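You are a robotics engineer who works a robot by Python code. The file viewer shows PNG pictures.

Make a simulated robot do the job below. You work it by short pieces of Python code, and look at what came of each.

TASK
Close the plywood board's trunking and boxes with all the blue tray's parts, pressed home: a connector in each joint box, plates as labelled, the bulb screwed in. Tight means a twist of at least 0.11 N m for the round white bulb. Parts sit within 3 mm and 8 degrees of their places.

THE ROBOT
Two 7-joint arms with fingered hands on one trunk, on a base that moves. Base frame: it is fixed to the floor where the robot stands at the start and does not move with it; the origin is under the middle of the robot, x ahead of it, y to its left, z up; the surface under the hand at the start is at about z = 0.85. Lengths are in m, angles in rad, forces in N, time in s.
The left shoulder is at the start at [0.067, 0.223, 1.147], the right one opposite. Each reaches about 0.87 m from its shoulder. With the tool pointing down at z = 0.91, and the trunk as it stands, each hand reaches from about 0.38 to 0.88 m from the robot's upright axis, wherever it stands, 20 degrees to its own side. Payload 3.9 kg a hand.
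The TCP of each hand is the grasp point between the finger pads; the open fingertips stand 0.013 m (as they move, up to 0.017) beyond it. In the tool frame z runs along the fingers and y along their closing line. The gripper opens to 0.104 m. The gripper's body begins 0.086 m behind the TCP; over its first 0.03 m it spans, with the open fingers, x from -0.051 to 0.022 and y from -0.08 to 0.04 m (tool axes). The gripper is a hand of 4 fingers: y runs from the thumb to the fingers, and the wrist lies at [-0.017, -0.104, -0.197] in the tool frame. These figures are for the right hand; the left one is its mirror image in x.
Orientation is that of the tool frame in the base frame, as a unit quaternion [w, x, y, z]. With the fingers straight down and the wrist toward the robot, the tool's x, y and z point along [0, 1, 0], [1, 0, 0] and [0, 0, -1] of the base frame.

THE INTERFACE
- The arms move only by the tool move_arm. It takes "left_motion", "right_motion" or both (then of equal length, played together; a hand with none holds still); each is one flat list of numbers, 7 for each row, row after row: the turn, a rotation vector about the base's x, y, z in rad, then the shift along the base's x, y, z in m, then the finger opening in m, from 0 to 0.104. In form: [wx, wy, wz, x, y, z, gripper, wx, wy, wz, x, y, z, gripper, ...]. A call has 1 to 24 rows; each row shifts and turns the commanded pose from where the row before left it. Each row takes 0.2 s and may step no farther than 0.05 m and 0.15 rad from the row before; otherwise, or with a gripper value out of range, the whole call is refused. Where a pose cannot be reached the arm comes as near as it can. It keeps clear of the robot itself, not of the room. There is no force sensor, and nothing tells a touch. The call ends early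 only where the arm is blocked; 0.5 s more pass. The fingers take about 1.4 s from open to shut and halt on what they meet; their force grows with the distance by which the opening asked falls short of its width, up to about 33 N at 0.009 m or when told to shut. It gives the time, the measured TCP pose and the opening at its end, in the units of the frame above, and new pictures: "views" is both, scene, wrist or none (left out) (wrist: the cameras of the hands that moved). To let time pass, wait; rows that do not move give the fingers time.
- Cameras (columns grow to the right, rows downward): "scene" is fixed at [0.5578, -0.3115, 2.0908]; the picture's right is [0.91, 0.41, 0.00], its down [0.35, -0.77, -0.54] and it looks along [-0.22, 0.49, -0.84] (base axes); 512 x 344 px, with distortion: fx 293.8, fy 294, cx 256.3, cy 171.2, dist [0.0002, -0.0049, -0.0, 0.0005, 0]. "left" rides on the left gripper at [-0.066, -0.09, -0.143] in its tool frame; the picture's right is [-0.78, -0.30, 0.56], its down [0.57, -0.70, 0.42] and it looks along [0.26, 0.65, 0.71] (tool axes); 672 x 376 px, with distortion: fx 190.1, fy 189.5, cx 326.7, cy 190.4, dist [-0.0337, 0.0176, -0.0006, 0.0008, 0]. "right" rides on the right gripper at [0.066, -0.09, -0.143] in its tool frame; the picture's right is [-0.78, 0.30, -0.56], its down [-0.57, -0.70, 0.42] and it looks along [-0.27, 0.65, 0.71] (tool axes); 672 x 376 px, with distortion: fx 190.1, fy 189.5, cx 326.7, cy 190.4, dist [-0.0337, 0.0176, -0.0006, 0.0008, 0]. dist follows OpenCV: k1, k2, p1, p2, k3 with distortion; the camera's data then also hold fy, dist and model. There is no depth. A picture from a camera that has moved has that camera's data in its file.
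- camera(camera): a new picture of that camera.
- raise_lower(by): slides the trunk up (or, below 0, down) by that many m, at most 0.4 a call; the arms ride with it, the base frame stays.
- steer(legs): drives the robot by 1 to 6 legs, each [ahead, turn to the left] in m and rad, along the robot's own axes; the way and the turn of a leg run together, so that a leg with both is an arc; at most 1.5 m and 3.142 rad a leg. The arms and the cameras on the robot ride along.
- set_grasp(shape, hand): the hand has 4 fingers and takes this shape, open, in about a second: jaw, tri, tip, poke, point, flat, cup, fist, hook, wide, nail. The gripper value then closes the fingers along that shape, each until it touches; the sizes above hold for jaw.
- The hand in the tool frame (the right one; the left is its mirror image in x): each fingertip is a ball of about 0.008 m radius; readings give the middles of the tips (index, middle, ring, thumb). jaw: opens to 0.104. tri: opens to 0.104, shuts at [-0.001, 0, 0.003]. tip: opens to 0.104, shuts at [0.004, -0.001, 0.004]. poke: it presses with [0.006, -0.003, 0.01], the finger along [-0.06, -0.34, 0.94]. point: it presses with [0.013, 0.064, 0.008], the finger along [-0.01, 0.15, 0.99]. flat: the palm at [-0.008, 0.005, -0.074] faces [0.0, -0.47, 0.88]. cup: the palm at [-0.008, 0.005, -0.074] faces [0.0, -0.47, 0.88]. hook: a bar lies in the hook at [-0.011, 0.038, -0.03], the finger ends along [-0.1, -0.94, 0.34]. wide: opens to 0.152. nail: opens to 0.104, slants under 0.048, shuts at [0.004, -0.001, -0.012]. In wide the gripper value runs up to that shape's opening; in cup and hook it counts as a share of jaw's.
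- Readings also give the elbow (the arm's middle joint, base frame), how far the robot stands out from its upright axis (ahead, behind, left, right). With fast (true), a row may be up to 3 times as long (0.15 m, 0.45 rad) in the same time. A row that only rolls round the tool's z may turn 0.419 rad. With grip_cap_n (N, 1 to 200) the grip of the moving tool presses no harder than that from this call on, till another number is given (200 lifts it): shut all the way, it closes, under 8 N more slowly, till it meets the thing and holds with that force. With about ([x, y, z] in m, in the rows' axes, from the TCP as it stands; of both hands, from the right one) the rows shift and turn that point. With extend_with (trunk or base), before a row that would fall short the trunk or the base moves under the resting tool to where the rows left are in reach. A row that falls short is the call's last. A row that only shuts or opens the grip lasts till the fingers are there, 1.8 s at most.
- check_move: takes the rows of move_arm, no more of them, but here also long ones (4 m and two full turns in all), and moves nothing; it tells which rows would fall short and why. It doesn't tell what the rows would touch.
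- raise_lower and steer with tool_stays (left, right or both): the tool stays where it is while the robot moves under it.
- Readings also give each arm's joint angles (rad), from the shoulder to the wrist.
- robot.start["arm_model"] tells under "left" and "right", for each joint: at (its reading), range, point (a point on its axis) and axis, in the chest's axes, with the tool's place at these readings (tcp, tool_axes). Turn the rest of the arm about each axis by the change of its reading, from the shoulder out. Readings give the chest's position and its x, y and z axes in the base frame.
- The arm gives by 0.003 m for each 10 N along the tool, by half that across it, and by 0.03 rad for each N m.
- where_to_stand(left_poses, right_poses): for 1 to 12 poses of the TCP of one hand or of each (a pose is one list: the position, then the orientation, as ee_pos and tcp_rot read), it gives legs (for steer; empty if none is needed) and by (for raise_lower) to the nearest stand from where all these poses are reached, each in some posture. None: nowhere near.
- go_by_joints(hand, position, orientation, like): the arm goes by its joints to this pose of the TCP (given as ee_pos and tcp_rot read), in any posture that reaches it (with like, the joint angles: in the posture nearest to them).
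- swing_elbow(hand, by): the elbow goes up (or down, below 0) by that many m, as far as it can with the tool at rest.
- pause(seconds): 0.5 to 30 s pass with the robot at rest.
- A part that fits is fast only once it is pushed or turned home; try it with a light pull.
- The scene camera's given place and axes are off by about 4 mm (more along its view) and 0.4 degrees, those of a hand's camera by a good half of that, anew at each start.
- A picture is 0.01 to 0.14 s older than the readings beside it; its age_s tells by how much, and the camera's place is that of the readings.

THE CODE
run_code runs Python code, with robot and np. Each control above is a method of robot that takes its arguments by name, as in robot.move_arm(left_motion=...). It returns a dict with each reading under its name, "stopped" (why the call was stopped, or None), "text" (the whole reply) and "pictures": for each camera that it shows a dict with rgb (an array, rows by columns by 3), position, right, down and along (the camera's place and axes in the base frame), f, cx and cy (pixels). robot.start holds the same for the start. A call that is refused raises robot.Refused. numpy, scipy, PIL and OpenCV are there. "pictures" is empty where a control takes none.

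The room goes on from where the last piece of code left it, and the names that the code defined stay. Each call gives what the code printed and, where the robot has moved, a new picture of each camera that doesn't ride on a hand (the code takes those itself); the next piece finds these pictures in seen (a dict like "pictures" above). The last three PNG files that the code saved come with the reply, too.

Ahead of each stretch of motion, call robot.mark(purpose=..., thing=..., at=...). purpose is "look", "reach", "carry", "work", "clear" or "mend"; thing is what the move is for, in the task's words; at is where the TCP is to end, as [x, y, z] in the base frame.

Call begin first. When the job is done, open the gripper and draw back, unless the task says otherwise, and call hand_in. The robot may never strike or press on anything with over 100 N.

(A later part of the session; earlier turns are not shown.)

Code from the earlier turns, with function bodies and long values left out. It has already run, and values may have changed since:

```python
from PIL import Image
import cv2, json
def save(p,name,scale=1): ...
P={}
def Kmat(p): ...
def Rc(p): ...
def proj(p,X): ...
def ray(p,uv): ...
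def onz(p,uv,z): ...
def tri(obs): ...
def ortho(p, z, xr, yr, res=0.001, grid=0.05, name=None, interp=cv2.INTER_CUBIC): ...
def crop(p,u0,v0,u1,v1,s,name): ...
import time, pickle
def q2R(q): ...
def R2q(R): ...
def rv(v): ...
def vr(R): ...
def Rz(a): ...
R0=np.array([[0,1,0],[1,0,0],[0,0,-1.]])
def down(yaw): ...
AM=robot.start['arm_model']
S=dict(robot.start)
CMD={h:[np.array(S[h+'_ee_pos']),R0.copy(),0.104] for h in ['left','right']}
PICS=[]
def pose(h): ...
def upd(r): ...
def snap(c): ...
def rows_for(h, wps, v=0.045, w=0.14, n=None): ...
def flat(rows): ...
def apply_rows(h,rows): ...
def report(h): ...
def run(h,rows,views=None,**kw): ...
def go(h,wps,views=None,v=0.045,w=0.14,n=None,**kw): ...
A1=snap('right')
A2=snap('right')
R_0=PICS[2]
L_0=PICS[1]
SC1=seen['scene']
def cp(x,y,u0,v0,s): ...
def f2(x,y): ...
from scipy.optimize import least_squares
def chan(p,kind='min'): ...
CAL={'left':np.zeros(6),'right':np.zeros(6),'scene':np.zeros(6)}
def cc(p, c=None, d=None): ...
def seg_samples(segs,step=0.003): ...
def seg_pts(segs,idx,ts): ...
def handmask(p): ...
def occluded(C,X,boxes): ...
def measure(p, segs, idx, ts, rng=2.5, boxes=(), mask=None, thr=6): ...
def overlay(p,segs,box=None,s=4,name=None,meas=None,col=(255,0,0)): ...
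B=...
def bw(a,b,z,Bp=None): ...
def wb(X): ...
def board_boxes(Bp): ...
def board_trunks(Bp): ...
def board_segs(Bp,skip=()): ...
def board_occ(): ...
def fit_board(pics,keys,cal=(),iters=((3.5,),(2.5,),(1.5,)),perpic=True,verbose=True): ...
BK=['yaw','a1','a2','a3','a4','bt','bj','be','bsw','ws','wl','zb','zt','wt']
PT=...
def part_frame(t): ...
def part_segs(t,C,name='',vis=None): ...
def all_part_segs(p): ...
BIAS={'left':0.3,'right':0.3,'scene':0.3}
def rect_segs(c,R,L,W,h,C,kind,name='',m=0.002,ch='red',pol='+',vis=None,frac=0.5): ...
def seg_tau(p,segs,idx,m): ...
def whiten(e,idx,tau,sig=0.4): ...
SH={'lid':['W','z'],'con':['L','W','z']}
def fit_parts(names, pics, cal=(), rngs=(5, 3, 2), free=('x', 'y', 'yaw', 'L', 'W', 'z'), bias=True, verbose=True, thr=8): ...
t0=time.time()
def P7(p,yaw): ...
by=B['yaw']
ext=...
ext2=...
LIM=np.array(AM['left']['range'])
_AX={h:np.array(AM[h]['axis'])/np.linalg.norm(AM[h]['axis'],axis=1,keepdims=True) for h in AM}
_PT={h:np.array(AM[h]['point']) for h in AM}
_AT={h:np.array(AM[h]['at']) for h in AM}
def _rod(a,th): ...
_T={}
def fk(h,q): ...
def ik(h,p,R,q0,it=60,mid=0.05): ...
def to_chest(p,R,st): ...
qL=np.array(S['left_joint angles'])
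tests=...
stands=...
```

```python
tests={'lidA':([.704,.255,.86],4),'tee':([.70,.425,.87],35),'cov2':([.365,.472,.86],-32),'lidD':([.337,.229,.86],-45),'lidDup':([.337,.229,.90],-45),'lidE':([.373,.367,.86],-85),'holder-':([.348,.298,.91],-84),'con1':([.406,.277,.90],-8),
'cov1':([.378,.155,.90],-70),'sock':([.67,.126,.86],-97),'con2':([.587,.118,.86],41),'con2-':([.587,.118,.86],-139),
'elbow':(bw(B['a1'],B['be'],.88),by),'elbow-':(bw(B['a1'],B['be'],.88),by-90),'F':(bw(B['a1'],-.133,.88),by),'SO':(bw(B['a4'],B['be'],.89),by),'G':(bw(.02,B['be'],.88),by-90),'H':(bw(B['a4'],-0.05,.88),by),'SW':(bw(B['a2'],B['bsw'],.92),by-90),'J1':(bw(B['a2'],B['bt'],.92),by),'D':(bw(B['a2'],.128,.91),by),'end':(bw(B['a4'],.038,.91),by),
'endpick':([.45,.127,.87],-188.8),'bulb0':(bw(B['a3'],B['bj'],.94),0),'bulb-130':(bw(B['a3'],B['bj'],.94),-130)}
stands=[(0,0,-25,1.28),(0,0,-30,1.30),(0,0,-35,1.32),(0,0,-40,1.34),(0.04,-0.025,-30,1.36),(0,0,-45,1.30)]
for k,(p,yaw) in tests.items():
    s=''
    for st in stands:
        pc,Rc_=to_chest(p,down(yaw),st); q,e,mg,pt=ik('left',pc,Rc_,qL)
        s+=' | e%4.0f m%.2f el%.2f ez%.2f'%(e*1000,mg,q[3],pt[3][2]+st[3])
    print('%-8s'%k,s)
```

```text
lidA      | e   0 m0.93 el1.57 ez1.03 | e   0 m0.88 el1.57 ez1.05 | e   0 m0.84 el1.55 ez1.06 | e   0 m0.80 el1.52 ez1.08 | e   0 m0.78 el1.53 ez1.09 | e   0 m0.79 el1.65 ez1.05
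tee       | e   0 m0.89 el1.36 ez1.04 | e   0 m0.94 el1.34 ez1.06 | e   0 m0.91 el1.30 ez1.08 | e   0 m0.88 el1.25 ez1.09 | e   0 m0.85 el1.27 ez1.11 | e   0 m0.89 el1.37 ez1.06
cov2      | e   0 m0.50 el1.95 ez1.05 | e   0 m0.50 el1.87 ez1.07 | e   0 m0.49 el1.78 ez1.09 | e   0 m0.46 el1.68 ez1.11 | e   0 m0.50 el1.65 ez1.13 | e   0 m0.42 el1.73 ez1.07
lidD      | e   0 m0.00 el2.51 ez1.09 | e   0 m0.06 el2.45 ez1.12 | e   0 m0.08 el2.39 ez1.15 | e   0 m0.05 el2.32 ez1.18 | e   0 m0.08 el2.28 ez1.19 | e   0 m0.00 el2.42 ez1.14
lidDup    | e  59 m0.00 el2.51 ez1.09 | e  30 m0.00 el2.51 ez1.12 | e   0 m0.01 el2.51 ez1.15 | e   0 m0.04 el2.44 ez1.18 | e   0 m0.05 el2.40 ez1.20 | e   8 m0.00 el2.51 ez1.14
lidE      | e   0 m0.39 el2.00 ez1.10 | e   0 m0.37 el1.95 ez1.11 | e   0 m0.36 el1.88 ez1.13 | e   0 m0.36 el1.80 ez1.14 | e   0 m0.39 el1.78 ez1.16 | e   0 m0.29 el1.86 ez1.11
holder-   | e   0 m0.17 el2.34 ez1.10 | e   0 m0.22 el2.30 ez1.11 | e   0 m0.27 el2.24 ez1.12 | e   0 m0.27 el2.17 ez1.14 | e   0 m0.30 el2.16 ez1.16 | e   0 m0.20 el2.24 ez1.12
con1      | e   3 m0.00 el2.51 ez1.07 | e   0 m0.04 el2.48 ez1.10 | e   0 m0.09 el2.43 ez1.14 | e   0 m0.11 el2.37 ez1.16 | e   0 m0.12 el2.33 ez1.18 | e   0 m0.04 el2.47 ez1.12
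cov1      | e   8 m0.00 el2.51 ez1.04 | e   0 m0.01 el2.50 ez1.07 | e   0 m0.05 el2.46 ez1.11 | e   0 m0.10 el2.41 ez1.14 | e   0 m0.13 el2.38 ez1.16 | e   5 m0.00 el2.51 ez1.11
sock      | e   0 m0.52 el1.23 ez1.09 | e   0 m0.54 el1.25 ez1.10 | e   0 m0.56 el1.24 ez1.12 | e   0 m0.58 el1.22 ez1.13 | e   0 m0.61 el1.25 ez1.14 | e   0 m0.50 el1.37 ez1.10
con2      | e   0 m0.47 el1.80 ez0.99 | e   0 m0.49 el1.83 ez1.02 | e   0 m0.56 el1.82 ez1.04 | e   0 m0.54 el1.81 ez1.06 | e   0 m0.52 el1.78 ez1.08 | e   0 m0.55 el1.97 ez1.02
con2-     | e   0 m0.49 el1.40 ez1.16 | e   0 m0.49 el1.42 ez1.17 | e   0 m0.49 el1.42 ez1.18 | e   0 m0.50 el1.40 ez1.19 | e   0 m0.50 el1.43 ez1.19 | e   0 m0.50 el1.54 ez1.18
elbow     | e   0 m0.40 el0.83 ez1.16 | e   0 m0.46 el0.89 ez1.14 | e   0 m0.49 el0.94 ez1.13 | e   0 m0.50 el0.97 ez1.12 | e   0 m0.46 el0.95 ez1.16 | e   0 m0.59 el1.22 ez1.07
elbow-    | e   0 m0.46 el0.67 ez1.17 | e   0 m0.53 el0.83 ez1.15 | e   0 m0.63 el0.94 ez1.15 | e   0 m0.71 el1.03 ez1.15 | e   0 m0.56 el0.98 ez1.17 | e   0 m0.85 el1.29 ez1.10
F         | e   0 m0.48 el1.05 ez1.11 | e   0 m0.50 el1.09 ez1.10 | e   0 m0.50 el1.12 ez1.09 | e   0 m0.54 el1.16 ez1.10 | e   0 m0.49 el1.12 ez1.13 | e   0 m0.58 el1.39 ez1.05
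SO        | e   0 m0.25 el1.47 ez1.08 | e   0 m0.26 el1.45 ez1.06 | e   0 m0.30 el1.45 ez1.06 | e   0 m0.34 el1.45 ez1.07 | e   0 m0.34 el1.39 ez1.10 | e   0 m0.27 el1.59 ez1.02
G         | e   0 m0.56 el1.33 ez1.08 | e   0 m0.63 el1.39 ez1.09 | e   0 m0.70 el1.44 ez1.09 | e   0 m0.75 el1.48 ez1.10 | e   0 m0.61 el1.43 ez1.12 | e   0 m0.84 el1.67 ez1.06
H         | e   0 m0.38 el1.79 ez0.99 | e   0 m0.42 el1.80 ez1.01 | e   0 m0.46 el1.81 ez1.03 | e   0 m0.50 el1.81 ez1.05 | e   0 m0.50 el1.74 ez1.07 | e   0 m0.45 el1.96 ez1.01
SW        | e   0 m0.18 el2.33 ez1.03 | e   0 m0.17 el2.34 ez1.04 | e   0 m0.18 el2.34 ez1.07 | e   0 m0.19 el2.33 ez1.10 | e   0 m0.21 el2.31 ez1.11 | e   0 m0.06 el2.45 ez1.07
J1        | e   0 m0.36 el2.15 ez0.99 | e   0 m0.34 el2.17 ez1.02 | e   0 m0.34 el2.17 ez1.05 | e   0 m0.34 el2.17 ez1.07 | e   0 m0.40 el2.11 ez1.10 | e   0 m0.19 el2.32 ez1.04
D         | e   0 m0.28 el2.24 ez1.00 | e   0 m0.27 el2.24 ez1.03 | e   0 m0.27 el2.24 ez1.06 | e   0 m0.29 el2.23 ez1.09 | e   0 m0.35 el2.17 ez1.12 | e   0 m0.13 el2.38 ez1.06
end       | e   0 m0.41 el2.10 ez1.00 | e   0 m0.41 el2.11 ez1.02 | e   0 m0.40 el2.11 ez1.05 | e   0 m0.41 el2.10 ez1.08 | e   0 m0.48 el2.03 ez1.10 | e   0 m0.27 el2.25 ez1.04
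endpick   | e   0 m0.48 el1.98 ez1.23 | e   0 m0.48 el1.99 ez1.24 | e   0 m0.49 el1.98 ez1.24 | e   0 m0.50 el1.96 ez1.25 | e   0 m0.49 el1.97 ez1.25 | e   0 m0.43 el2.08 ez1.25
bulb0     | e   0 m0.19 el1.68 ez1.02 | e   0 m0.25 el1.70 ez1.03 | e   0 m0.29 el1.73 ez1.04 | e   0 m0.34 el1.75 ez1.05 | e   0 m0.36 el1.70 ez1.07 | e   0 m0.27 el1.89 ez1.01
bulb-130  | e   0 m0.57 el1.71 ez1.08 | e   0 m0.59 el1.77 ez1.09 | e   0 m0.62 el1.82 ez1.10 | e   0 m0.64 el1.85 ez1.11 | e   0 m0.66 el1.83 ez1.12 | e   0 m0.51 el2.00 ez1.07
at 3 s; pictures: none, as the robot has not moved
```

```python
MOUNT={'right':(np.array([0.066,-0.09,-0.143]),np.array([[-0.7760,0.2987,-0.5555],[-0.5735,-0.7008,0.4243],[-0.2626,0.6478,0.7151]])),
       'left':(np.array([-0.066,-0.09,-0.143]),np.array([[-0.7760,-0.2987,0.5555],[0.5735,-0.7008,0.4243],[0.2626,0.6478,0.7151]]))}
def simcam(h,p,R):
    q={k:v for k,v in P[h].items() if k in('f','fy','cx','cy','dist','cam')}
    q['position']=np.array(p)+R@MOUNT[h][0]; q['right'],q['down'],q['along']=MOUNT[h][1]@R.T
    q['rgb']=np.repeat((200-120*handmask(P[h]))[...,None],3,2).astype(np.uint8); return q
st=(0,0,-35,1.337); qR=np.array(S['right_joint angles'])
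ims=[]
for p,R in [([.36,-.55,1.07],Rz(25)@rv([np.radians(28),0,0])@R0),([.33,-.54,1.08],Rz(35)@rv([np.radians(22),0,0])@R0),([.30,-.52,1.10],Rz(20)@rv([np.radians(15),np.radians(-15),0])@R0),([.36,-.55,1.07],Rz(10)@rv([np.radians(35),0,0])@R0)]:
    q=simcam('right',p,R); ims.append(np.array(overlay(q,board_segs(B),(0,0,672,376),1)))
    pc,Rc_=to_chest(p,R,st); qq,e,mg,pt=ik('right',pc,Rc_,qR); print(q['position'].round(3),qq.round(2),round(e,4),round(mg,2),(Rz(-35)@pt[3]+[0,0,st[3]]).round(2),(Rz(-35)@pt[5]+[0,0,st[3]]).round(2))
Image.fromarray(np.vstack([np.hstack(ims[:2]),np.hstack(ims[2:])])).save('a.png')
print(onz(cc(SC1),[(42,236),(0,210),(0,277)],0.75), onz(cc(SC1),[(101,280)],0))
X,e=tri([(cc(A2),f2(722,288)),(cc(A1),f2(890,352))]);print(onz(cc(A2),[f2(722,288)],0.85))
```

```text
[ 0.282 -0.596  1.227] [ 1.11  0.68 -0.95  0.27 -1.04  1.59 -3.  ] 0.4076 0.0 [ 0.09 -0.47  1.27] [ 0.33 -0.72  1.22]
[ 0.252 -0.585  1.237] [ 0.95  0.77 -0.6   0.62 -1.38  1.65 -3.  ] 0.4047 0.0 [ 0.05 -0.49  1.25] [ 0.32 -0.69  1.25]
[ 0.171 -0.535  1.227] [ 0.37  0.77  0.03  1.34 -1.52  1.45 -3.  ] 0.3126 0.0 [-0.08 -0.45  1.16] [ 0.19 -0.65  1.25]
[ 0.276 -0.593  1.225] [ 0.82  0.72 -0.35  0.65 -1.44  1.54 -3.  ] 0.2843 0.0 [ 0.03 -0.48  1.22] [ 0.29 -0.71  1.22]
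[[-0.58037216 -0.28939861  0.75      ]
 [-0.87926569 -0.27638569  0.75      ]
 [-0.60607957 -0.5091622   0.75      ]] [[-0.60445151 -0.34270058  0.        ]]
[[ 0.92491728 -0.48551435  0.85      ]]
at 3 s; pictures: a.png
```

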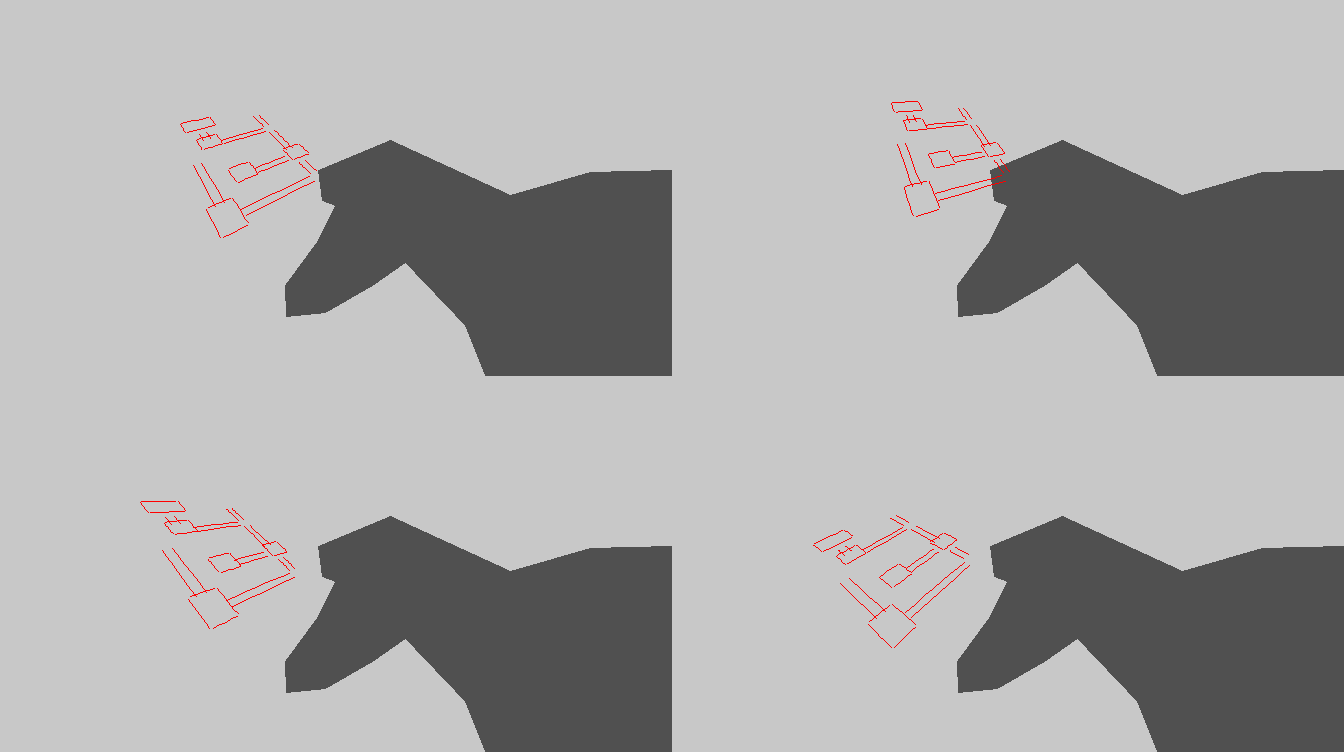

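```python
robot.mark(purpose='reach',thing='trunking lid in the blue tray',at=[0.58,0.10,0.98])
r=upd(robot.raise_lower(by=0.19,tool_stays='left')); print(r['stopped'],S['left_ee_pos'],S['right_ee_pos'],S['chest position'],S['left_joint angles'])
r=upd(robot.steer(legs=[[0.0,-0.611]])); print(r['text'])
L_1=snap('left'); save(L_1,'a.png',2)
print({k:v for k,v in L_1.items() if k in('position','right','down','along','age_s')})
```

```text
None [0.4177, 0.4146, 0.9812] [0.4415, -0.3798, 1.2306] [-0.0012, 0.0001, 1.3373] [-0.386, 0.464, 0.25, 2.234, 0.569, -1.25, 0.003]
time: 12.3
left_ee_pos: [0.5588, 0.1886, 0.9807]
left_tcp_rot: [0.0, 0.849, 0.529, 0.0]
left_finger_gap: 0.1034
left_shape: jaw
left_fingertips: [[-0.0123, 0.0598, 0.0032], [0.0107, 0.0599, 0.0042], [0.0353, 0.0599, 0.0], [-0.0005, -0.06, 0.0005]]
left_joint angles: [-0.384, 0.466, 0.251, 2.234, 0.571, -1.251, 0.003]
left_elbow: [0.1446, 0.33, 1.0922]
right_ee_pos: [0.2291, -0.5351, 1.2317]
right_tcp_rot: [0.0, 0.848, 0.53, 0.0]
right_finger_gap: 0.1037
right_shape: jaw
right_fingertips: [[0.0116, 0.0593, 0.0023], [-0.0103, 0.0605, 0.0046], [-0.0351, 0.0604, -0.0004], [0.0005, -0.0592, 0.0006]]
right_joint angles: [1.038, 2.327, -1.134, 2.135, -1.183, 0.731, -3.009]
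right_elbow: [-0.1979, -0.4174, 1.4875]
trunk travel left (down, up): [-0.79, 0.15]
robot x, y, heading: [0.0023, -0.0018, -0.452]
stands out: [0.519, 0.241, 0.467, 0.536]
chest position: [-0.0011, 0.0002, 1.3373]
chest axes: [[0.8977, -0.4407, -0.0001], [0.4407, 0.8977, 0.0], [0.0001, -0.0001, 1.0]]
stopped in leg 1: the robot was blocked (the scanner: something stands in the base's way); the commanded pose is now the measured one
{'position': array([0.4488, 0.1686, 1.1239]), 'right': array([-0.6081, -0.5656, -0.557 ]), 'down': array([-0.3768,  0.8233, -0.4246]), 'along': array([ 0.6987, -0.0483, -0.7138]), 'age_s': 0.038}
at 12 s; pictures: scene, a.png
```

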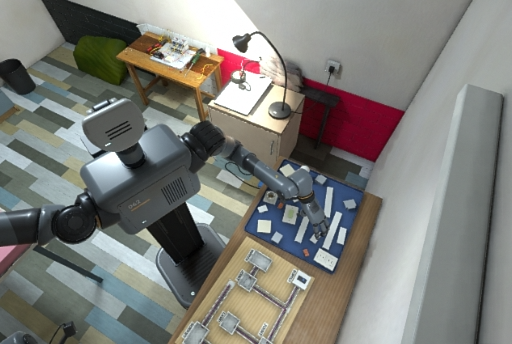

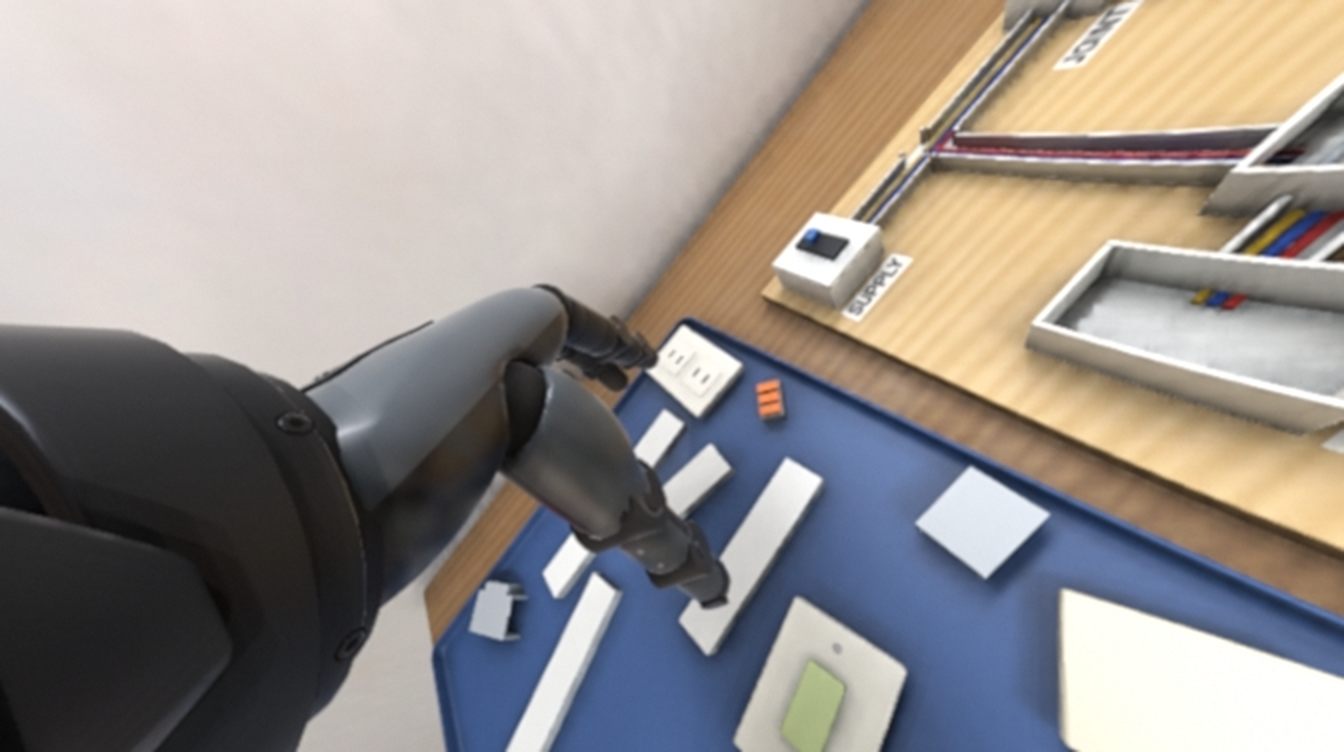

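```python
CMD['left']=[np.array(S['left_ee_pos']),down(np.degrees(np.arctan2(S['chest axes'][1][0],S['chest axes'][0][0]))),0.104]
CMD['right']=[np.array(S['right_ee_pos']),q2R(S['right_tcp_rot']),0.104]
print(np.degrees(vr(CMD['left'][1]@pose('left')[1].T)))
def Rz(a):
    c,s=np.cos(np.radians(a)),np.sin(np.radians(a)); return np.array([[c,-s,0],[s,c,0],[0,0,1.]])
def rv(v):
    v=np.asarray(v,float);th=np.linalg.norm(v)
    return np.eye(3) if th<1e-12 else _rod(v/th,th)
def cc(p,c=None,d=None):
    c=CAL[p['cam']] if c is None else c
    if d is None: d=p.get('d')
    if d is not None: c=c+d
    if '_R' not in p:
        u,s,vt=np.linalg.svd(Rc(p)); p['_R']=u@vt
    R=p['_R']; q=dict(p); del q['_R']
    Rn=rv(np.radians(c[:3])).T@R
    q['right'],q['down'],q['along']=Rn; q['position']=p['position']+R.T@c[3:6]*1e-3
    return q
def SC(f): return 1 if f in('yaw','rx','ry') else 1e-3
SHARE={}
for n,t in PT.items():
    if t['k']=='lid': SHARE[n,'W']='lid.W';SHARE[n,'z']='lid.z'
    if t['k']=='con':
        for f in 'LWz': SHARE[n,f]='con.'+f
for n in['cov1','cov2','holder']: SHARE[n,'L']=SHARE[n,'W']='sq.W'
for n in['sock','switch']: SHARE[n,'W']='sq.W';SHARE[n,'L']='pl.L';SHARE[n,'z']='pl.z'
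for n in['cov1','cov2']: SHARE[n,'z']='cov.z'
def make_blocks(p,rng=2.0,board=True,parts=None,thr=8):
    q=cc(p); bl=[]; mask=p.get('mask',None)
    if mask is None: mask=handmask(p)
    if board:
        skip=p.get('skip',()); segs=board_segs(B,skip); idx,ts=seg_samples(segs,0.004)
        m=measure(q,segs,idx,ts,rng,board_occ()+p.get('occ',[]),mask,thr=5); i=m[:,0].astype(int)
        if len(i)>8:
            tau=np.zeros(len(segs))
            for j in np.unique(idx[i]):
                s=segs[j];mid=(s[0]+s[1])/2;nn=m[idx[i]==j][0,3:5];d=(s[1]-s[0]);d=np.cross(d/np.linalg.norm(d),[0,0,0.0022])
                wpx=abs((proj(q,mid+d)-proj(q,mid))@nn); tau[j]=np.hypot(0.12,0.3*max(0,wpx-2.2))
            bl.append(dict(p=p,o='B',idx=idx[i],ts=ts[i],m=m,tau=tau,skip=skip))
    for n in (parts if parts is not None else [n for n in PT if n not in p.get('gone',())]):
        segs,V=part_segs(PT[n],q['position'],n); idx,ts=seg_samples(segs,0.004 if p['cam']=='scene' else 0.003)
        m=measure(q,segs,idx,ts,rng,p.get('occ',[]),mask,thr=thr); i=m[:,0].astype(int)
        if len(i)>4: bl.append(dict(p=p,o=n,idx=idx[i],ts=ts[i],m=m,tau=seg_tau(q,segs,idx[i],m),V=V))
    p['blocks']=bl; p['meas']=np.vstack([b['m'] for b in bl]) if bl else np.zeros((0,6))
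    return bl
def blk_X(b,t,C):
    segs=board_segs(t,b['skip']) if b['o']=='B' else part_segs(t,C,'',b['V'])[0]
    return seg_pts(segs,b['idx'],b['ts'])[0]
def blk_e(b,q,X,bias): return ((proj(q,X)-b['m'][:,1:3])*b['m'][:,3:5]).sum(1)-(0 if b['o']=='B' else bias)
def lin_white(b,w,sig=0.35):
    idx=b['idx'];tau=b['tau'];W=np.bincount(idx,w,minlength=len(tau));lam=np.sqrt(sig**2/(sig**2+W*tau**2))
    def f(A):
        A=A.reshape(len(idx),-1);M=np.zeros((len(tau),A.shape[1]));np.add.at(M,idx,A*w[:,None]);M/=np.maximum(W,1e-9)[:,None]
        return np.sqrt(w)[:,None]*(A-((1-lam)[:,None]*M)[idx])/sig
    return f
DSIG=np.array([.03,.03,.03,.45,.45,.45])
def ba(pics,bkeys=(),pfree=(),cal=(),dsig=None,bias=(),iters=3,verbose=True,only=None):
    dsig=DSIG if dsig is None else dsig
    blocks=[b for p in pics for b in p['blocks']]; names=[];ref={}
    def add(k,tgt=None):
        if k not in ref: ref[k]=[];names.append(k)
        if tgt is not None and tgt not in ref[k]: ref[k].append(tgt)
        return names.index(k)
    for b in blocks:
        if b['o']=='B': b['pk']=[(f,add('B.'+f,('B',f))) for f in bkeys]
        else: b['pk']=[(f,add(SHARE.get((b['o'],f),b['o']+'.'+f),(b['o'],f))) for f in pfree if only is None or b['o'] in only]
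    for (n,f),k in SHARE.items():
        if k in ref and n in PT and (n,f) not in ref[k]: ref[k].append((n,f))
    O=lambda n:B if n=='B' else PT[n]
    for k in names:
        v=np.mean([O(n)[f] for n,f in ref[k]])
        for n,f in ref[k]: O(n)[f]=v
    N0=len(names); oc={c:N0+6*i for i,c in enumerate(cal)}; ob={c:N0+6*len(cal)+i for i,c in enumerate(bias)}
    o0=N0+6*len(cal)+len(bias); op={id(p):o0+6*i for i,p in enumerate(pics)}; N=o0+6*len(pics)
    for p in pics: p.setdefault('d',np.zeros(6))
    for it in range(iters):
        H=np.eye(N)*1e-9;g=np.zeros(N);H[:N0,:N0]+=np.eye(N0)/100;chi=0;cnt=0
        for p in pics:
            q=cc(p); qs=[cc(p,None,p['d']+0.01*np.eye(6)[j]) for j in range(6)]; bi=BIAS[p['cam']]
            for b in p['blocks']:
                t=O(b['o']);X=blk_X(b,t,q['position']);e=blk_e(b,q,X,bi);cols=[];ix=[]
                for f,j in b['pk']:
                    t2=dict(t);t2[f]+=0.01*SC(f);cols.append((blk_e(b,q,blk_X(b,t2,q['position']),bi)-e)*100);ix.append(j)
                for j in range(6):
                    c=(blk_e(b,qs[j],X,bi)-e)*100;cols.append(c);ix.append(op[id(p)]+j)
                    if p['cam'] in oc: cols.append(c);ix.append(oc[p['cam']]+j)
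                if p['cam'] in ob and b['o']!='B': cols.append(-np.ones(len(e)));ix.append(ob[p['cam']])
                med=np.array([np.median(e[b['idx']==j]) if (b['idx']==j).any() else 0 for j in range(len(b['tau']))])
                w=1/(1+((e-med[b['idx']])/0.6)**2)
                sw=1/(1+(med/(3*b['tau']+0.3+(2 if it==0 else 0)))**2)
                f=lin_white(b,w);s_=np.sqrt(sw)[b['idx']][:,None];J=f(np.array(cols).T)*s_;r=(f(e)*s_)[:,0];ix=np.array(ix)
                np.add.at(H,(ix[:,None],ix[None,:]),J.T@J);np.add.at(g,ix,J.T@r);chi+=r@r;cnt+=len(r);b['med']=med
            sl=slice(op[id(p)],op[id(p)]+6);ds=p.get('dsig',dsig);H[sl,sl]+=np.diag(1/ds**2);g[sl]+=p['d']/ds**2
        for c,o in oc.items():
            s=np.array([.3,.3,.3,3,3,5]) if c=='scene' else np.array([.2,.2,.2,2.2,2.2,2.5]);H[o:o+6,o:o+6]+=np.diag(1/s**2);g[o:o+6]+=CAL[c]/s**2
        for c,o in ob.items(): H[o,o]+=1/.09;g[o]+=(BIAS[c]-.2)/.09
        dx=-np.linalg.solve(H,g)
        for j,k in enumerate(names):
            for n,f in ref[k]: O(n)[f]+=dx[j]*SC(f)
        for c,o in oc.items(): CAL[c]=CAL[c]+dx[o:o+6]
        for c,o in ob.items(): BIAS[c]+=dx[o]
        for p in pics: p['d']=p['d']+dx[op[id(p)]:op[id(p)]+6]
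    sd=np.sqrt(np.diag(np.linalg.inv(H)))
    if verbose:
        print('chi',round(np.sqrt(chi/cnt),2),cnt)
        print(' '.join('%s=%.1f(%.1f)'%(k,O(ref[k][0][0])[ref[k][0][1]]/SC(ref[k][0][1]),sd[j]) for j,k in enumerate(names)))
        for c,o in oc.items(): print(c,CAL[c].round(2),sd[o:o+6].round(2))
        if bias: print({c:round(float(BIAS[c]),2) for c in bias})
        for p in pics: print(p['cam'],p['id'],p['d'].round(2),sd[op[id(p)]:op[id(p)]+6].round(2) if len(pics)<3 else '')
PT['cov1']['z']=PT['cov2']['z']=0.8605
GP=[R_0,A1,A2,L_0,SC1,L_1]
t0=time.time()
for rng in(5,2):
    for p in GP: make_blocks(p,rng if p['cam']=='left' else 2)
    ba(GP,BK,('x','y','yaw','L','W','z'),['left','right','scene'],bias=['left','right','scene'],verbose=rng==2)
print(time.time()-t0)
overlay(cc(L_1),all_part_segs(L_1)+board_segs(B),(220,0,672,376),3,'a.png',L_1['meas'])
```

```text
[ 0.          0.         52.29449212]
chi 0.32 5280
B.yaw=-8.0(0.1) B.a1=131.1(1.2) B.a2=-46.6(1.1) B.a3=-20.8(1.1) B.a4=-99.3(1.1) B.bt=81.0(1.0) B.bj=-74.5(1.1) B.be=-176.0(1.2) B.bsw=178.5(1.0) B.ws=53.3(0.1) B.wl=81.6(0.2) B.zb=885.9(1.5) B.zt=873.9(1.6) B.wt=19.8(0.1) lidA.x=706.3(1.4) lidA.y=254.6(1.2) lidA.yaw=94.4(0.2) lidA.L=76.2(0.5) lid.W=27.6(0.3) lid.z=860.7(1.6) lidG.x=661.5(1.3) lidG.y=264.1(1.2) lidG.yaw=87.5(0.1) lidG.L=186.4(0.6) lidH.x=604.8(1.3) lidH.y=389.9(1.4) lidH.yaw=101.1(0.1) lidH.L=157.9(1.3) lidF.x=605.1(1.2) lidF.y=203.8(1.1) lidF.yaw=75.2(0.2) lidF.L=58.4(0.4) lidC.x=539.3(1.2) lidC.y=217.2(1.1) lidC.yaw=90.5(0.1) lidC.L=134.3(0.4) sock.x=672.1(1.3) sock.y=126.1(1.1) sock.yaw=-7.5(0.1) pl.L=85.5(0.4) sq.W=57.8(0.2) pl.z=863.7(1.6) switch.x=466.0(1.1) switch.y=255.6(1.1) switch.yaw=99.1(0.1) cov1.x=380.2(1.0) cov1.y=153.7(1.0) cov1.yaw=19.6(0.1) cov.z=863.3(1.6) end.x=451.7(1.1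) end.y=127.3(1.0) end.yaw=80.9(0.2) end.L=41.8(0.3) end.W=34.1(0.2) end.z=869.6(1.6) con2.x=588.4(1.2) con2.y=118.9(1.1) con2.yaw=-49.0(0.7) con.L=27.7(0.4) con.W=16.1(0.6) con.z=864.8(1.6) lidB.x=483.9(1.2) lidB.y=372.3(1.2) lidB.yaw=52.1(0.2) lidB.L=112.3(0.6) lidE.x=375.3(1.1) lidE.y=366.9(1.2) lidE.yaw=4.7(0.1) lidE.L=94.5(0.4) lidD.x=339.3(1.0) lidD.y=229.2(1.0) lidD.yaw=44.6(0.3) lidD.L=39.9(0.2) cov2.x=367.6(1.2) cov2.y=471.2(1.3) cov2.yaw=-32.3(0.3) holder.x=350.2(1.1) holder.y=297.8(1.1) holder.yaw=5.9(0.2) holder.z=864.3(1.7) con1.x=408.5(1.1) con1.y=277.5(1.1) con1.yaw=82.1(0.9)
left [-0.07  0.1  -0.16  1.17  3.86 -2.07] [0.06 0.07 0.07 1.21 1.14 1.34]
right [-0.1   0.11  0.16 -0.55 -1.22  0.14] [0.06 0.06 0.07 1.2  1.13 1.32]
scene [-0.1  -0.08  0.   -1.2  -3.03 -0.88] [0.1  0.1  0.1  2.33 2.24 2.18]
{'left': 0.17, 'right': 0.05, 'scene': 0.09}
right 2 [-0.02  0.02  0.01 -0.34 -0.31  0.5 ] 
right 3 [ 0.04 -0.02 -0.01  0.51 -0.   -0.7 ] 
right 4 [-0.02  0.    0.01 -0.19  0.26  0.21] 
left 1 [ 0.03  0.02  0.03  0.42 -0.01 -0.33] 
scene 5 [-0.   -0.    0.   -0.03 -0.07 -0.01] 
left 7 [-0.03 -0.02 -0.03 -0.38  0.17  0.27] 
9.048308610916138
at 12 s; pictures: a.png
```

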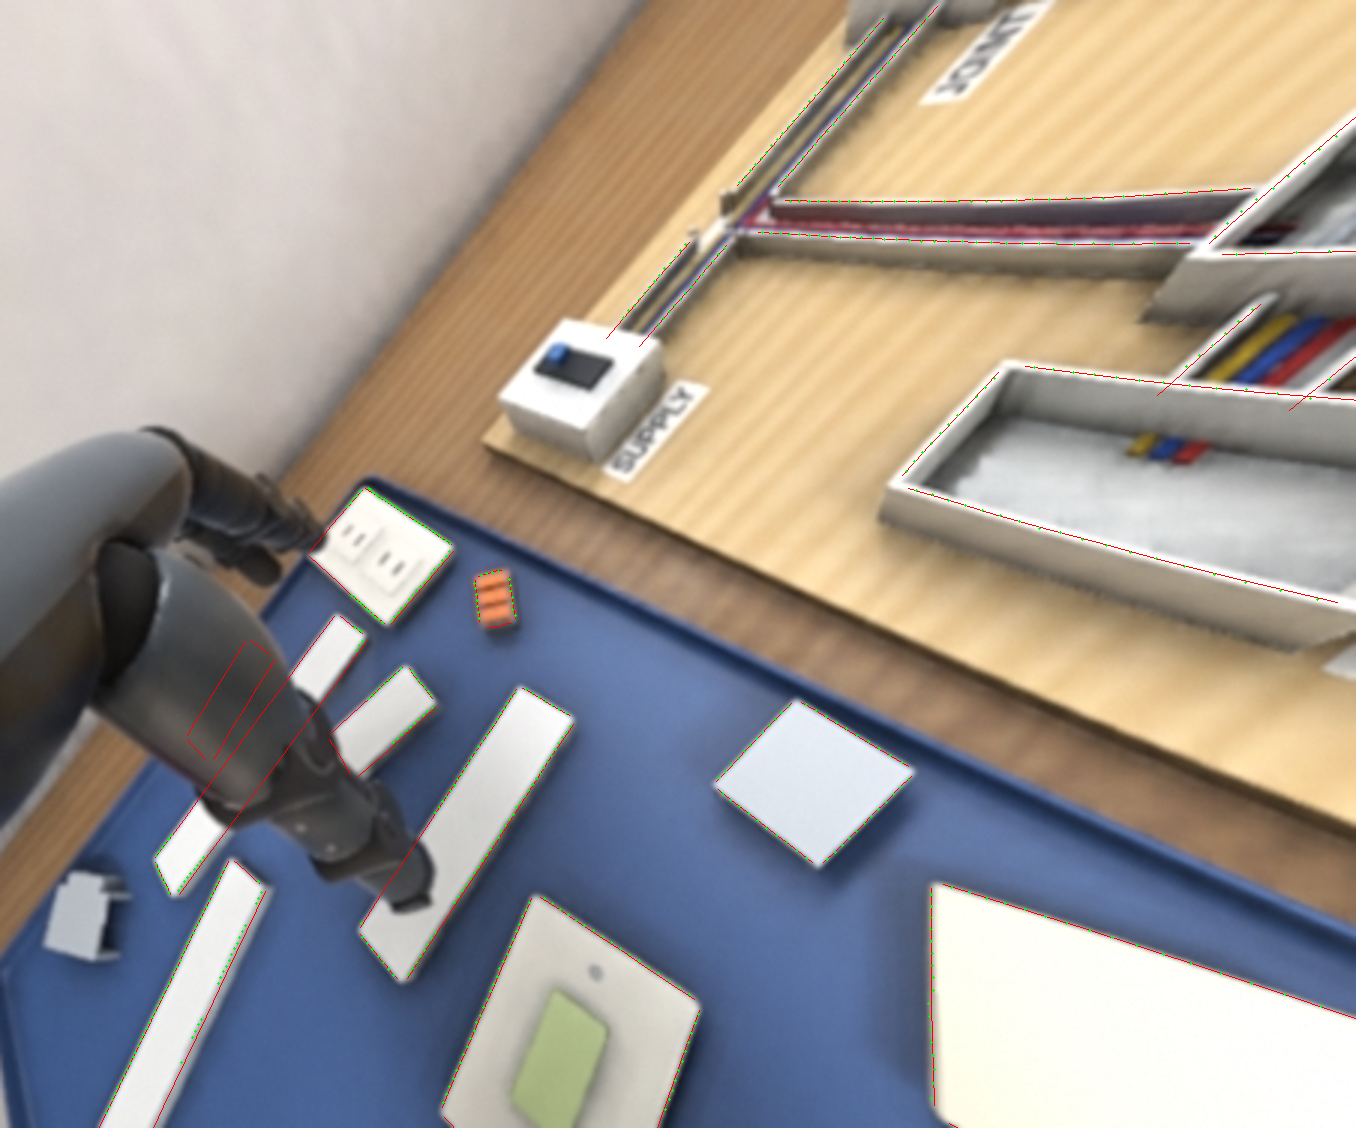

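```python
CMD['left'][1]=down(-26.15)
print(np.degrees(vr(CMD['left'][1]@pose('left')[1].T)))
H='left'
t=PT['lidC']; tgt=np.array([t['x'],t['y'],0.885]); 
robot.mark(purpose='reach',thing='trunking lid (134 mm)',at=[t['x'],t['y'],0.858])
r=upd(robot.set_grasp(shape='tri',hand='left')); print(S['left_fingertips'],S['left_finger_gap'])
r=go(H,[(tgt,down(t['yaw']-90),0.044)],v=0.022)
print(S['left_fingertips'])
L_2=snap('left'); save(L_2,'a.png',2)
```

```text
[ 0.          0.         -0.00291018]
[[-0.0123, 0.0598, 0.0032], [0.0107, 0.0599, 0.0042], [0.03, -0.007, -0.0486], [-0.0005, -0.06, 0.0005]] 0.1035
left t=14.7 pos [0.5388 0.2163 0.8859] err mm [-0.5 -0.9  0.9] rot err [-0.    0.16  0.15] gap 0.0479 q [-0.46  0.22  0.13  2.06  0.06 -1.03  0.38]
[[-0.0103, 0.0315, 0.0049], [0.0103, 0.032, 0.0032], [0.0304, -0.0073, -0.0536], [0.0002, -0.0303, 0.0025]]
at 15 s; pictures: scene, a.png
```

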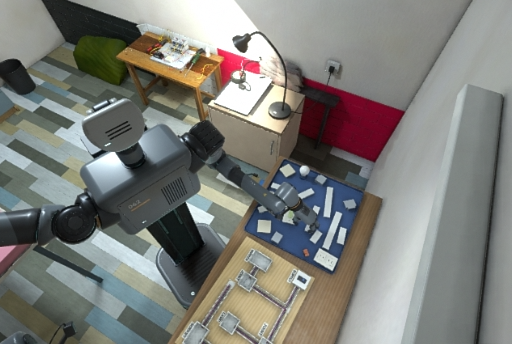

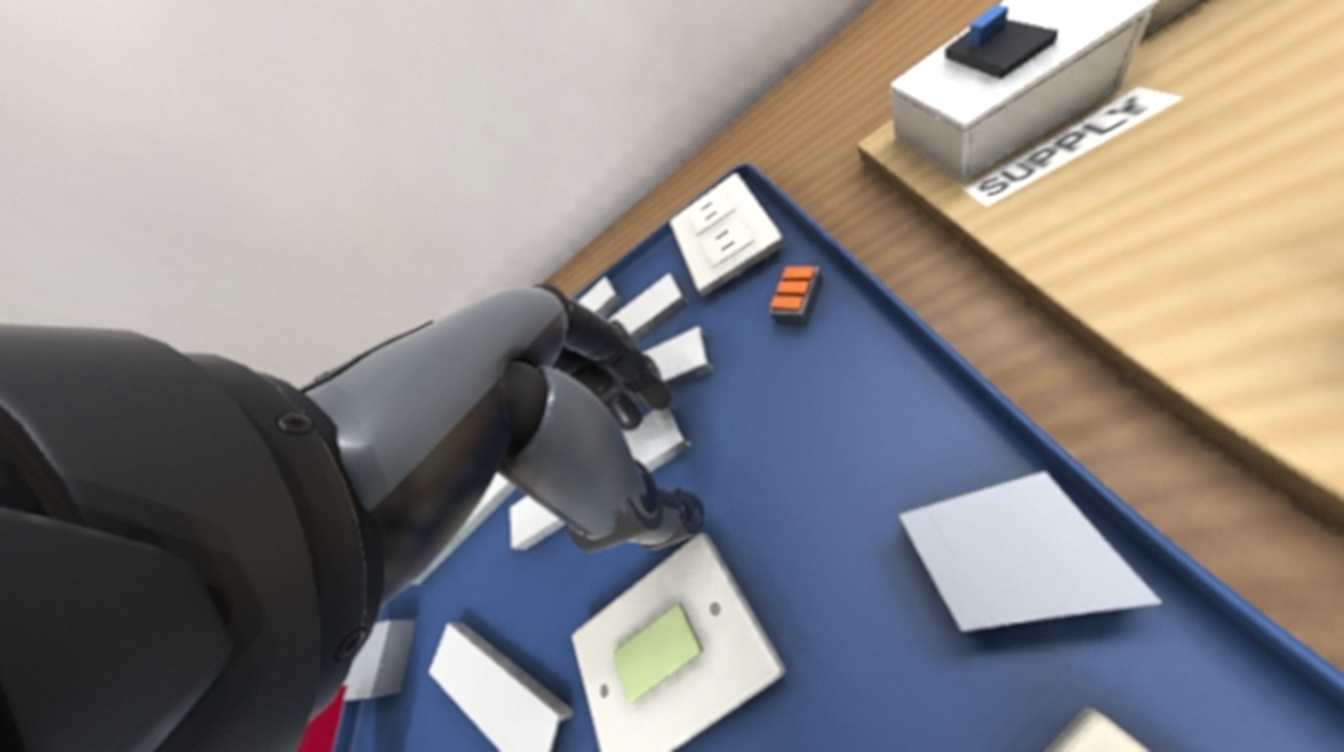

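```python
def settle(h='left'):
    upd(robot.pause(seconds=0.5)); report(h)
settle(); print(S['left_fingertips'])
L_2=snap('left')
def toolpose(p):
    # tool pose from the picture's (refined) camera pose
    q=cc(p,np.zeros(6)); m=MOUNT[p['cam']]
    R=Rc(q).T@m[1]; u,s,vt=np.linalg.svd(R);R=u@vt
    return q['position']-R@m[0],R
def circ(c,r,C,n=16):
    d=(c-C)/np.linalg.norm(c-C);a=np.cross(d,[0,0,1.]);a/=np.linalg.norm(a);b=np.cross(d,a)
    P_=[c+r*(np.cos(t)*a+np.sin(t)*b) for t in np.linspace(0,2*np.pi,n+1)]
    return [(P_[i],P_[i+1]) for i in range(n)]
def tipsegs(p):
    tp,tR=toolpose(p); return [s for t in p['tips'][[0,1,3]] for s in circ(tp+tR@t,0.008,cc(p)['position'])]
for p in PICS:
    if p['cam']=='left': print(p['id'],(p['tR'].T@(p['position']-p['tp'])).round(4),(Rc(p)@p['tR']).round(4).ravel())
GP.append(L_2)
def handmask(p):
    m=np.zeros(p['rgb'].shape[:2],np.uint8)
    if p['cam']=='right':
        poly=np.array([(672,170),(590,172),(510,195),(390,140),(318,170),(322,200),(335,205),(318,240),(285,285),(286,316),(325,312),(372,285),(405,262),(465,325),(485,376),(672,376)]); cv2.fillPoly(m,[poly.astype(np.int32)],1)
    if p['cam']=='left':
        poly=np.array([(0,155),(150,180),(265,138),(290,145),(300,200),(260,245),(250,250),(195,310),(175,376),(0,376)]); cv2.fillPoly(m,[poly.astype(np.int32)],1)
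        tp,tR=toolpose(p); uv=proj(cc(p),tp+p['tips']@tR.T)
        def hull(ps,c,r):
            ps=list(ps)+[c+r*np.array([np.cos(a),np.sin(a)]) for a in np.linspace(0,6.28,12)]
            cv2.fillConvexPoly(m,cv2.convexHull(np.array(ps).astype(np.int32)),1)
        hull([(275,139),(270,180),(310,160)],uv[0],12); hull([(275,150),(270,190)],uv[1],12)
        if p['tips'][2][2]>-0.02: hull([(275,150),(270,195)],uv[2],12)
        hull([(275,178),(248,235),(290,280),(325,278),(310,205)],uv[3],15)
    return m
for rng in(3,2):
    make_blocks(L_2,rng); ba(GP,BK,('x','y','yaw','L','W','z'),['left','right','scene'],bias=['left','right','scene'],verbose=rng==2)
overlay(cc(L_2),all_part_segs(L_2)+tipsegs(L_2),(240,130,400,300),7,'a.png',L_2['meas'])
overlay(cc(L_1),tipsegs(L_1),(260,130,400,320),7,'b.png')
crop(seen['scene'],260,150,350,230,10,'c.png')
```

```text
left t=15.4 pos [0.5389 0.2165 0.8856] err mm [-0.4 -0.7  0.6] rot err [-0.08  0.08 -0.18] gap 0.0433 q [-0.46  0.22  0.13  2.06  0.06 -1.03  0.38]
[[-0.0089, 0.0288, 0.0044], [0.0108, 0.0287, 0.0045], [0.0304, -0.0073, -0.0536], [0.0005, -0.031, 0.0033]]
1 [-0.0648 -0.0903 -0.1415] [-0.7764 -0.2955  0.5567  0.5717 -0.7019  0.4247  0.2652  0.6481  0.7139]
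7 [-0.0664 -0.0899 -0.1432] [-0.7757 -0.2966  0.557   0.573  -0.701   0.4246  0.2645  0.6485  0.7138]
8 [-0.0661 -0.091  -0.1407] [-0.7741 -0.2988  0.558   0.5762 -0.6975  0.4258  0.2621  0.6512  0.7123]
9 [-0.0668 -0.0906 -0.1412] [-0.7747 -0.2957  0.5588  0.5734 -0.7011  0.4238  0.2664  0.6488  0.7128]
chi 0.32 5647
B.yaw=-8.0(0.1) B.a1=130.7(1.0) B.a2=-47.0(1.0) B.a3=-21.2(1.0) B.a4=-99.6(1.0) B.bt=80.3(0.9) B.bj=-75.2(1.0) B.be=-176.7(1.1) B.bsw=177.8(0.9) B.ws=53.3(0.1) B.wl=81.6(0.2) B.zb=886.0(1.5) B.zt=873.9(1.5) B.wt=19.8(0.1) lidA.x=706.1(1.1) lidA.y=253.5(1.1) lidA.yaw=94.4(0.2) lidA.L=76.2(0.4) lid.W=27.4(0.3) lid.z=860.8(1.5) lidG.x=661.3(1.1) lidG.y=263.2(1.0) lidG.yaw=87.5(0.1) lidG.L=186.2(0.5) lidH.x=604.7(1.1) lidH.y=388.9(1.3) lidH.yaw=101.1(0.1) lidH.L=157.6(1.3) lidF.x=604.9(1.0) lidF.y=202.9(1.0) lidF.yaw=75.1(0.2) lidF.L=58.2(0.4) lidC.x=539.1(1.0) lidC.y=216.4(1.0) lidC.yaw=90.5(0.1) lidC.L=134.2(0.4) sock.x=671.9(1.1) sock.y=125.2(1.0) sock.yaw=-7.6(0.1) pl.L=85.4(0.4) sq.W=57.7(0.2) pl.z=863.7(1.5) switch.x=465.9(1.0) switch.y=254.7(1.0) switch.yaw=99.1(0.1) cov1.x=380.0(0.9) cov1.y=153.0(0.9) cov1.yaw=19.6(0.1) cov.z=863.3(1.5) end.x=451.5(0.9) end.y=126.6(0.9) end.yaw=80.7(0.1) end.L=41.7(0.2) end.W=33.9(0.2) end.z=869.7(1.5) con2.x=588.1(1.0) con2.y=118.1(1.0) con2.yaw=-49.1(0.6) con.L=27.5(0.4) con.W=16.0(0.5) con.z=864.7(1.6) lidB.x=483.8(1.0) lidB.y=371.6(1.1) lidB.yaw=51.9(0.1) lidB.L=112.3(0.5) lidE.x=375.3(1.0) lidE.y=366.1(1.0) lidE.yaw=4.7(0.1) lidE.L=94.4(0.4) lidD.x=339.2(0.9) lidD.y=228.5(0.9) lidD.yaw=44.6(0.3) lidD.L=39.9(0.2) cov2.x=367.6(1.1) cov2.y=470.4(1.2) cov2.yaw=-32.3(0.3) holder.x=350.1(1.0) holder.y=297.0(1.0) holder.yaw=5.8(0.2) holder.z=864.3(1.7) con1.x=408.5(1.0) con1.y=276.7(1.0) con1.yaw=82.1(1.0)
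left [-0.04  0.1  -0.15  1.6   3.2  -2.2 ] [0.06 0.06 0.06 1.12 1.04 1.26]
right [-0.12  0.13  0.19 -0.27 -0.58  0.03] [0.06 0.06 0.06 1.16 1.08 1.27]
scene [-0.11 -0.08  0.05 -1.38 -2.83 -0.89] [0.1  0.1  0.09 2.31 2.21 2.06]
{'left': 0.21, 'right': 0.08, 'scene': 0.1}
right 2 [-0.02  0.02  0.01 -0.32 -0.34  0.6 ] 
right 3 [ 0.04 -0.02 -0.01  0.54  0.   -0.7 ] 
right 4 [-0.02  0.    0.01 -0.23  0.31  0.1 ] 
left 1 [ 0.04  0.02  0.05  0.62  0.27 -0.43] 
scene 5 [-0.   -0.    0.   -0.03 -0.06 -0.01] 
left 7 [-0.03 -0.01 -0.01 -0.23  0.33  0.31] 
left 9 [-0.01 -0.01 -0.03 -0.32 -0.47  0.05]
at 15 s; pictures: scene, a.png, b.png, c.png
```

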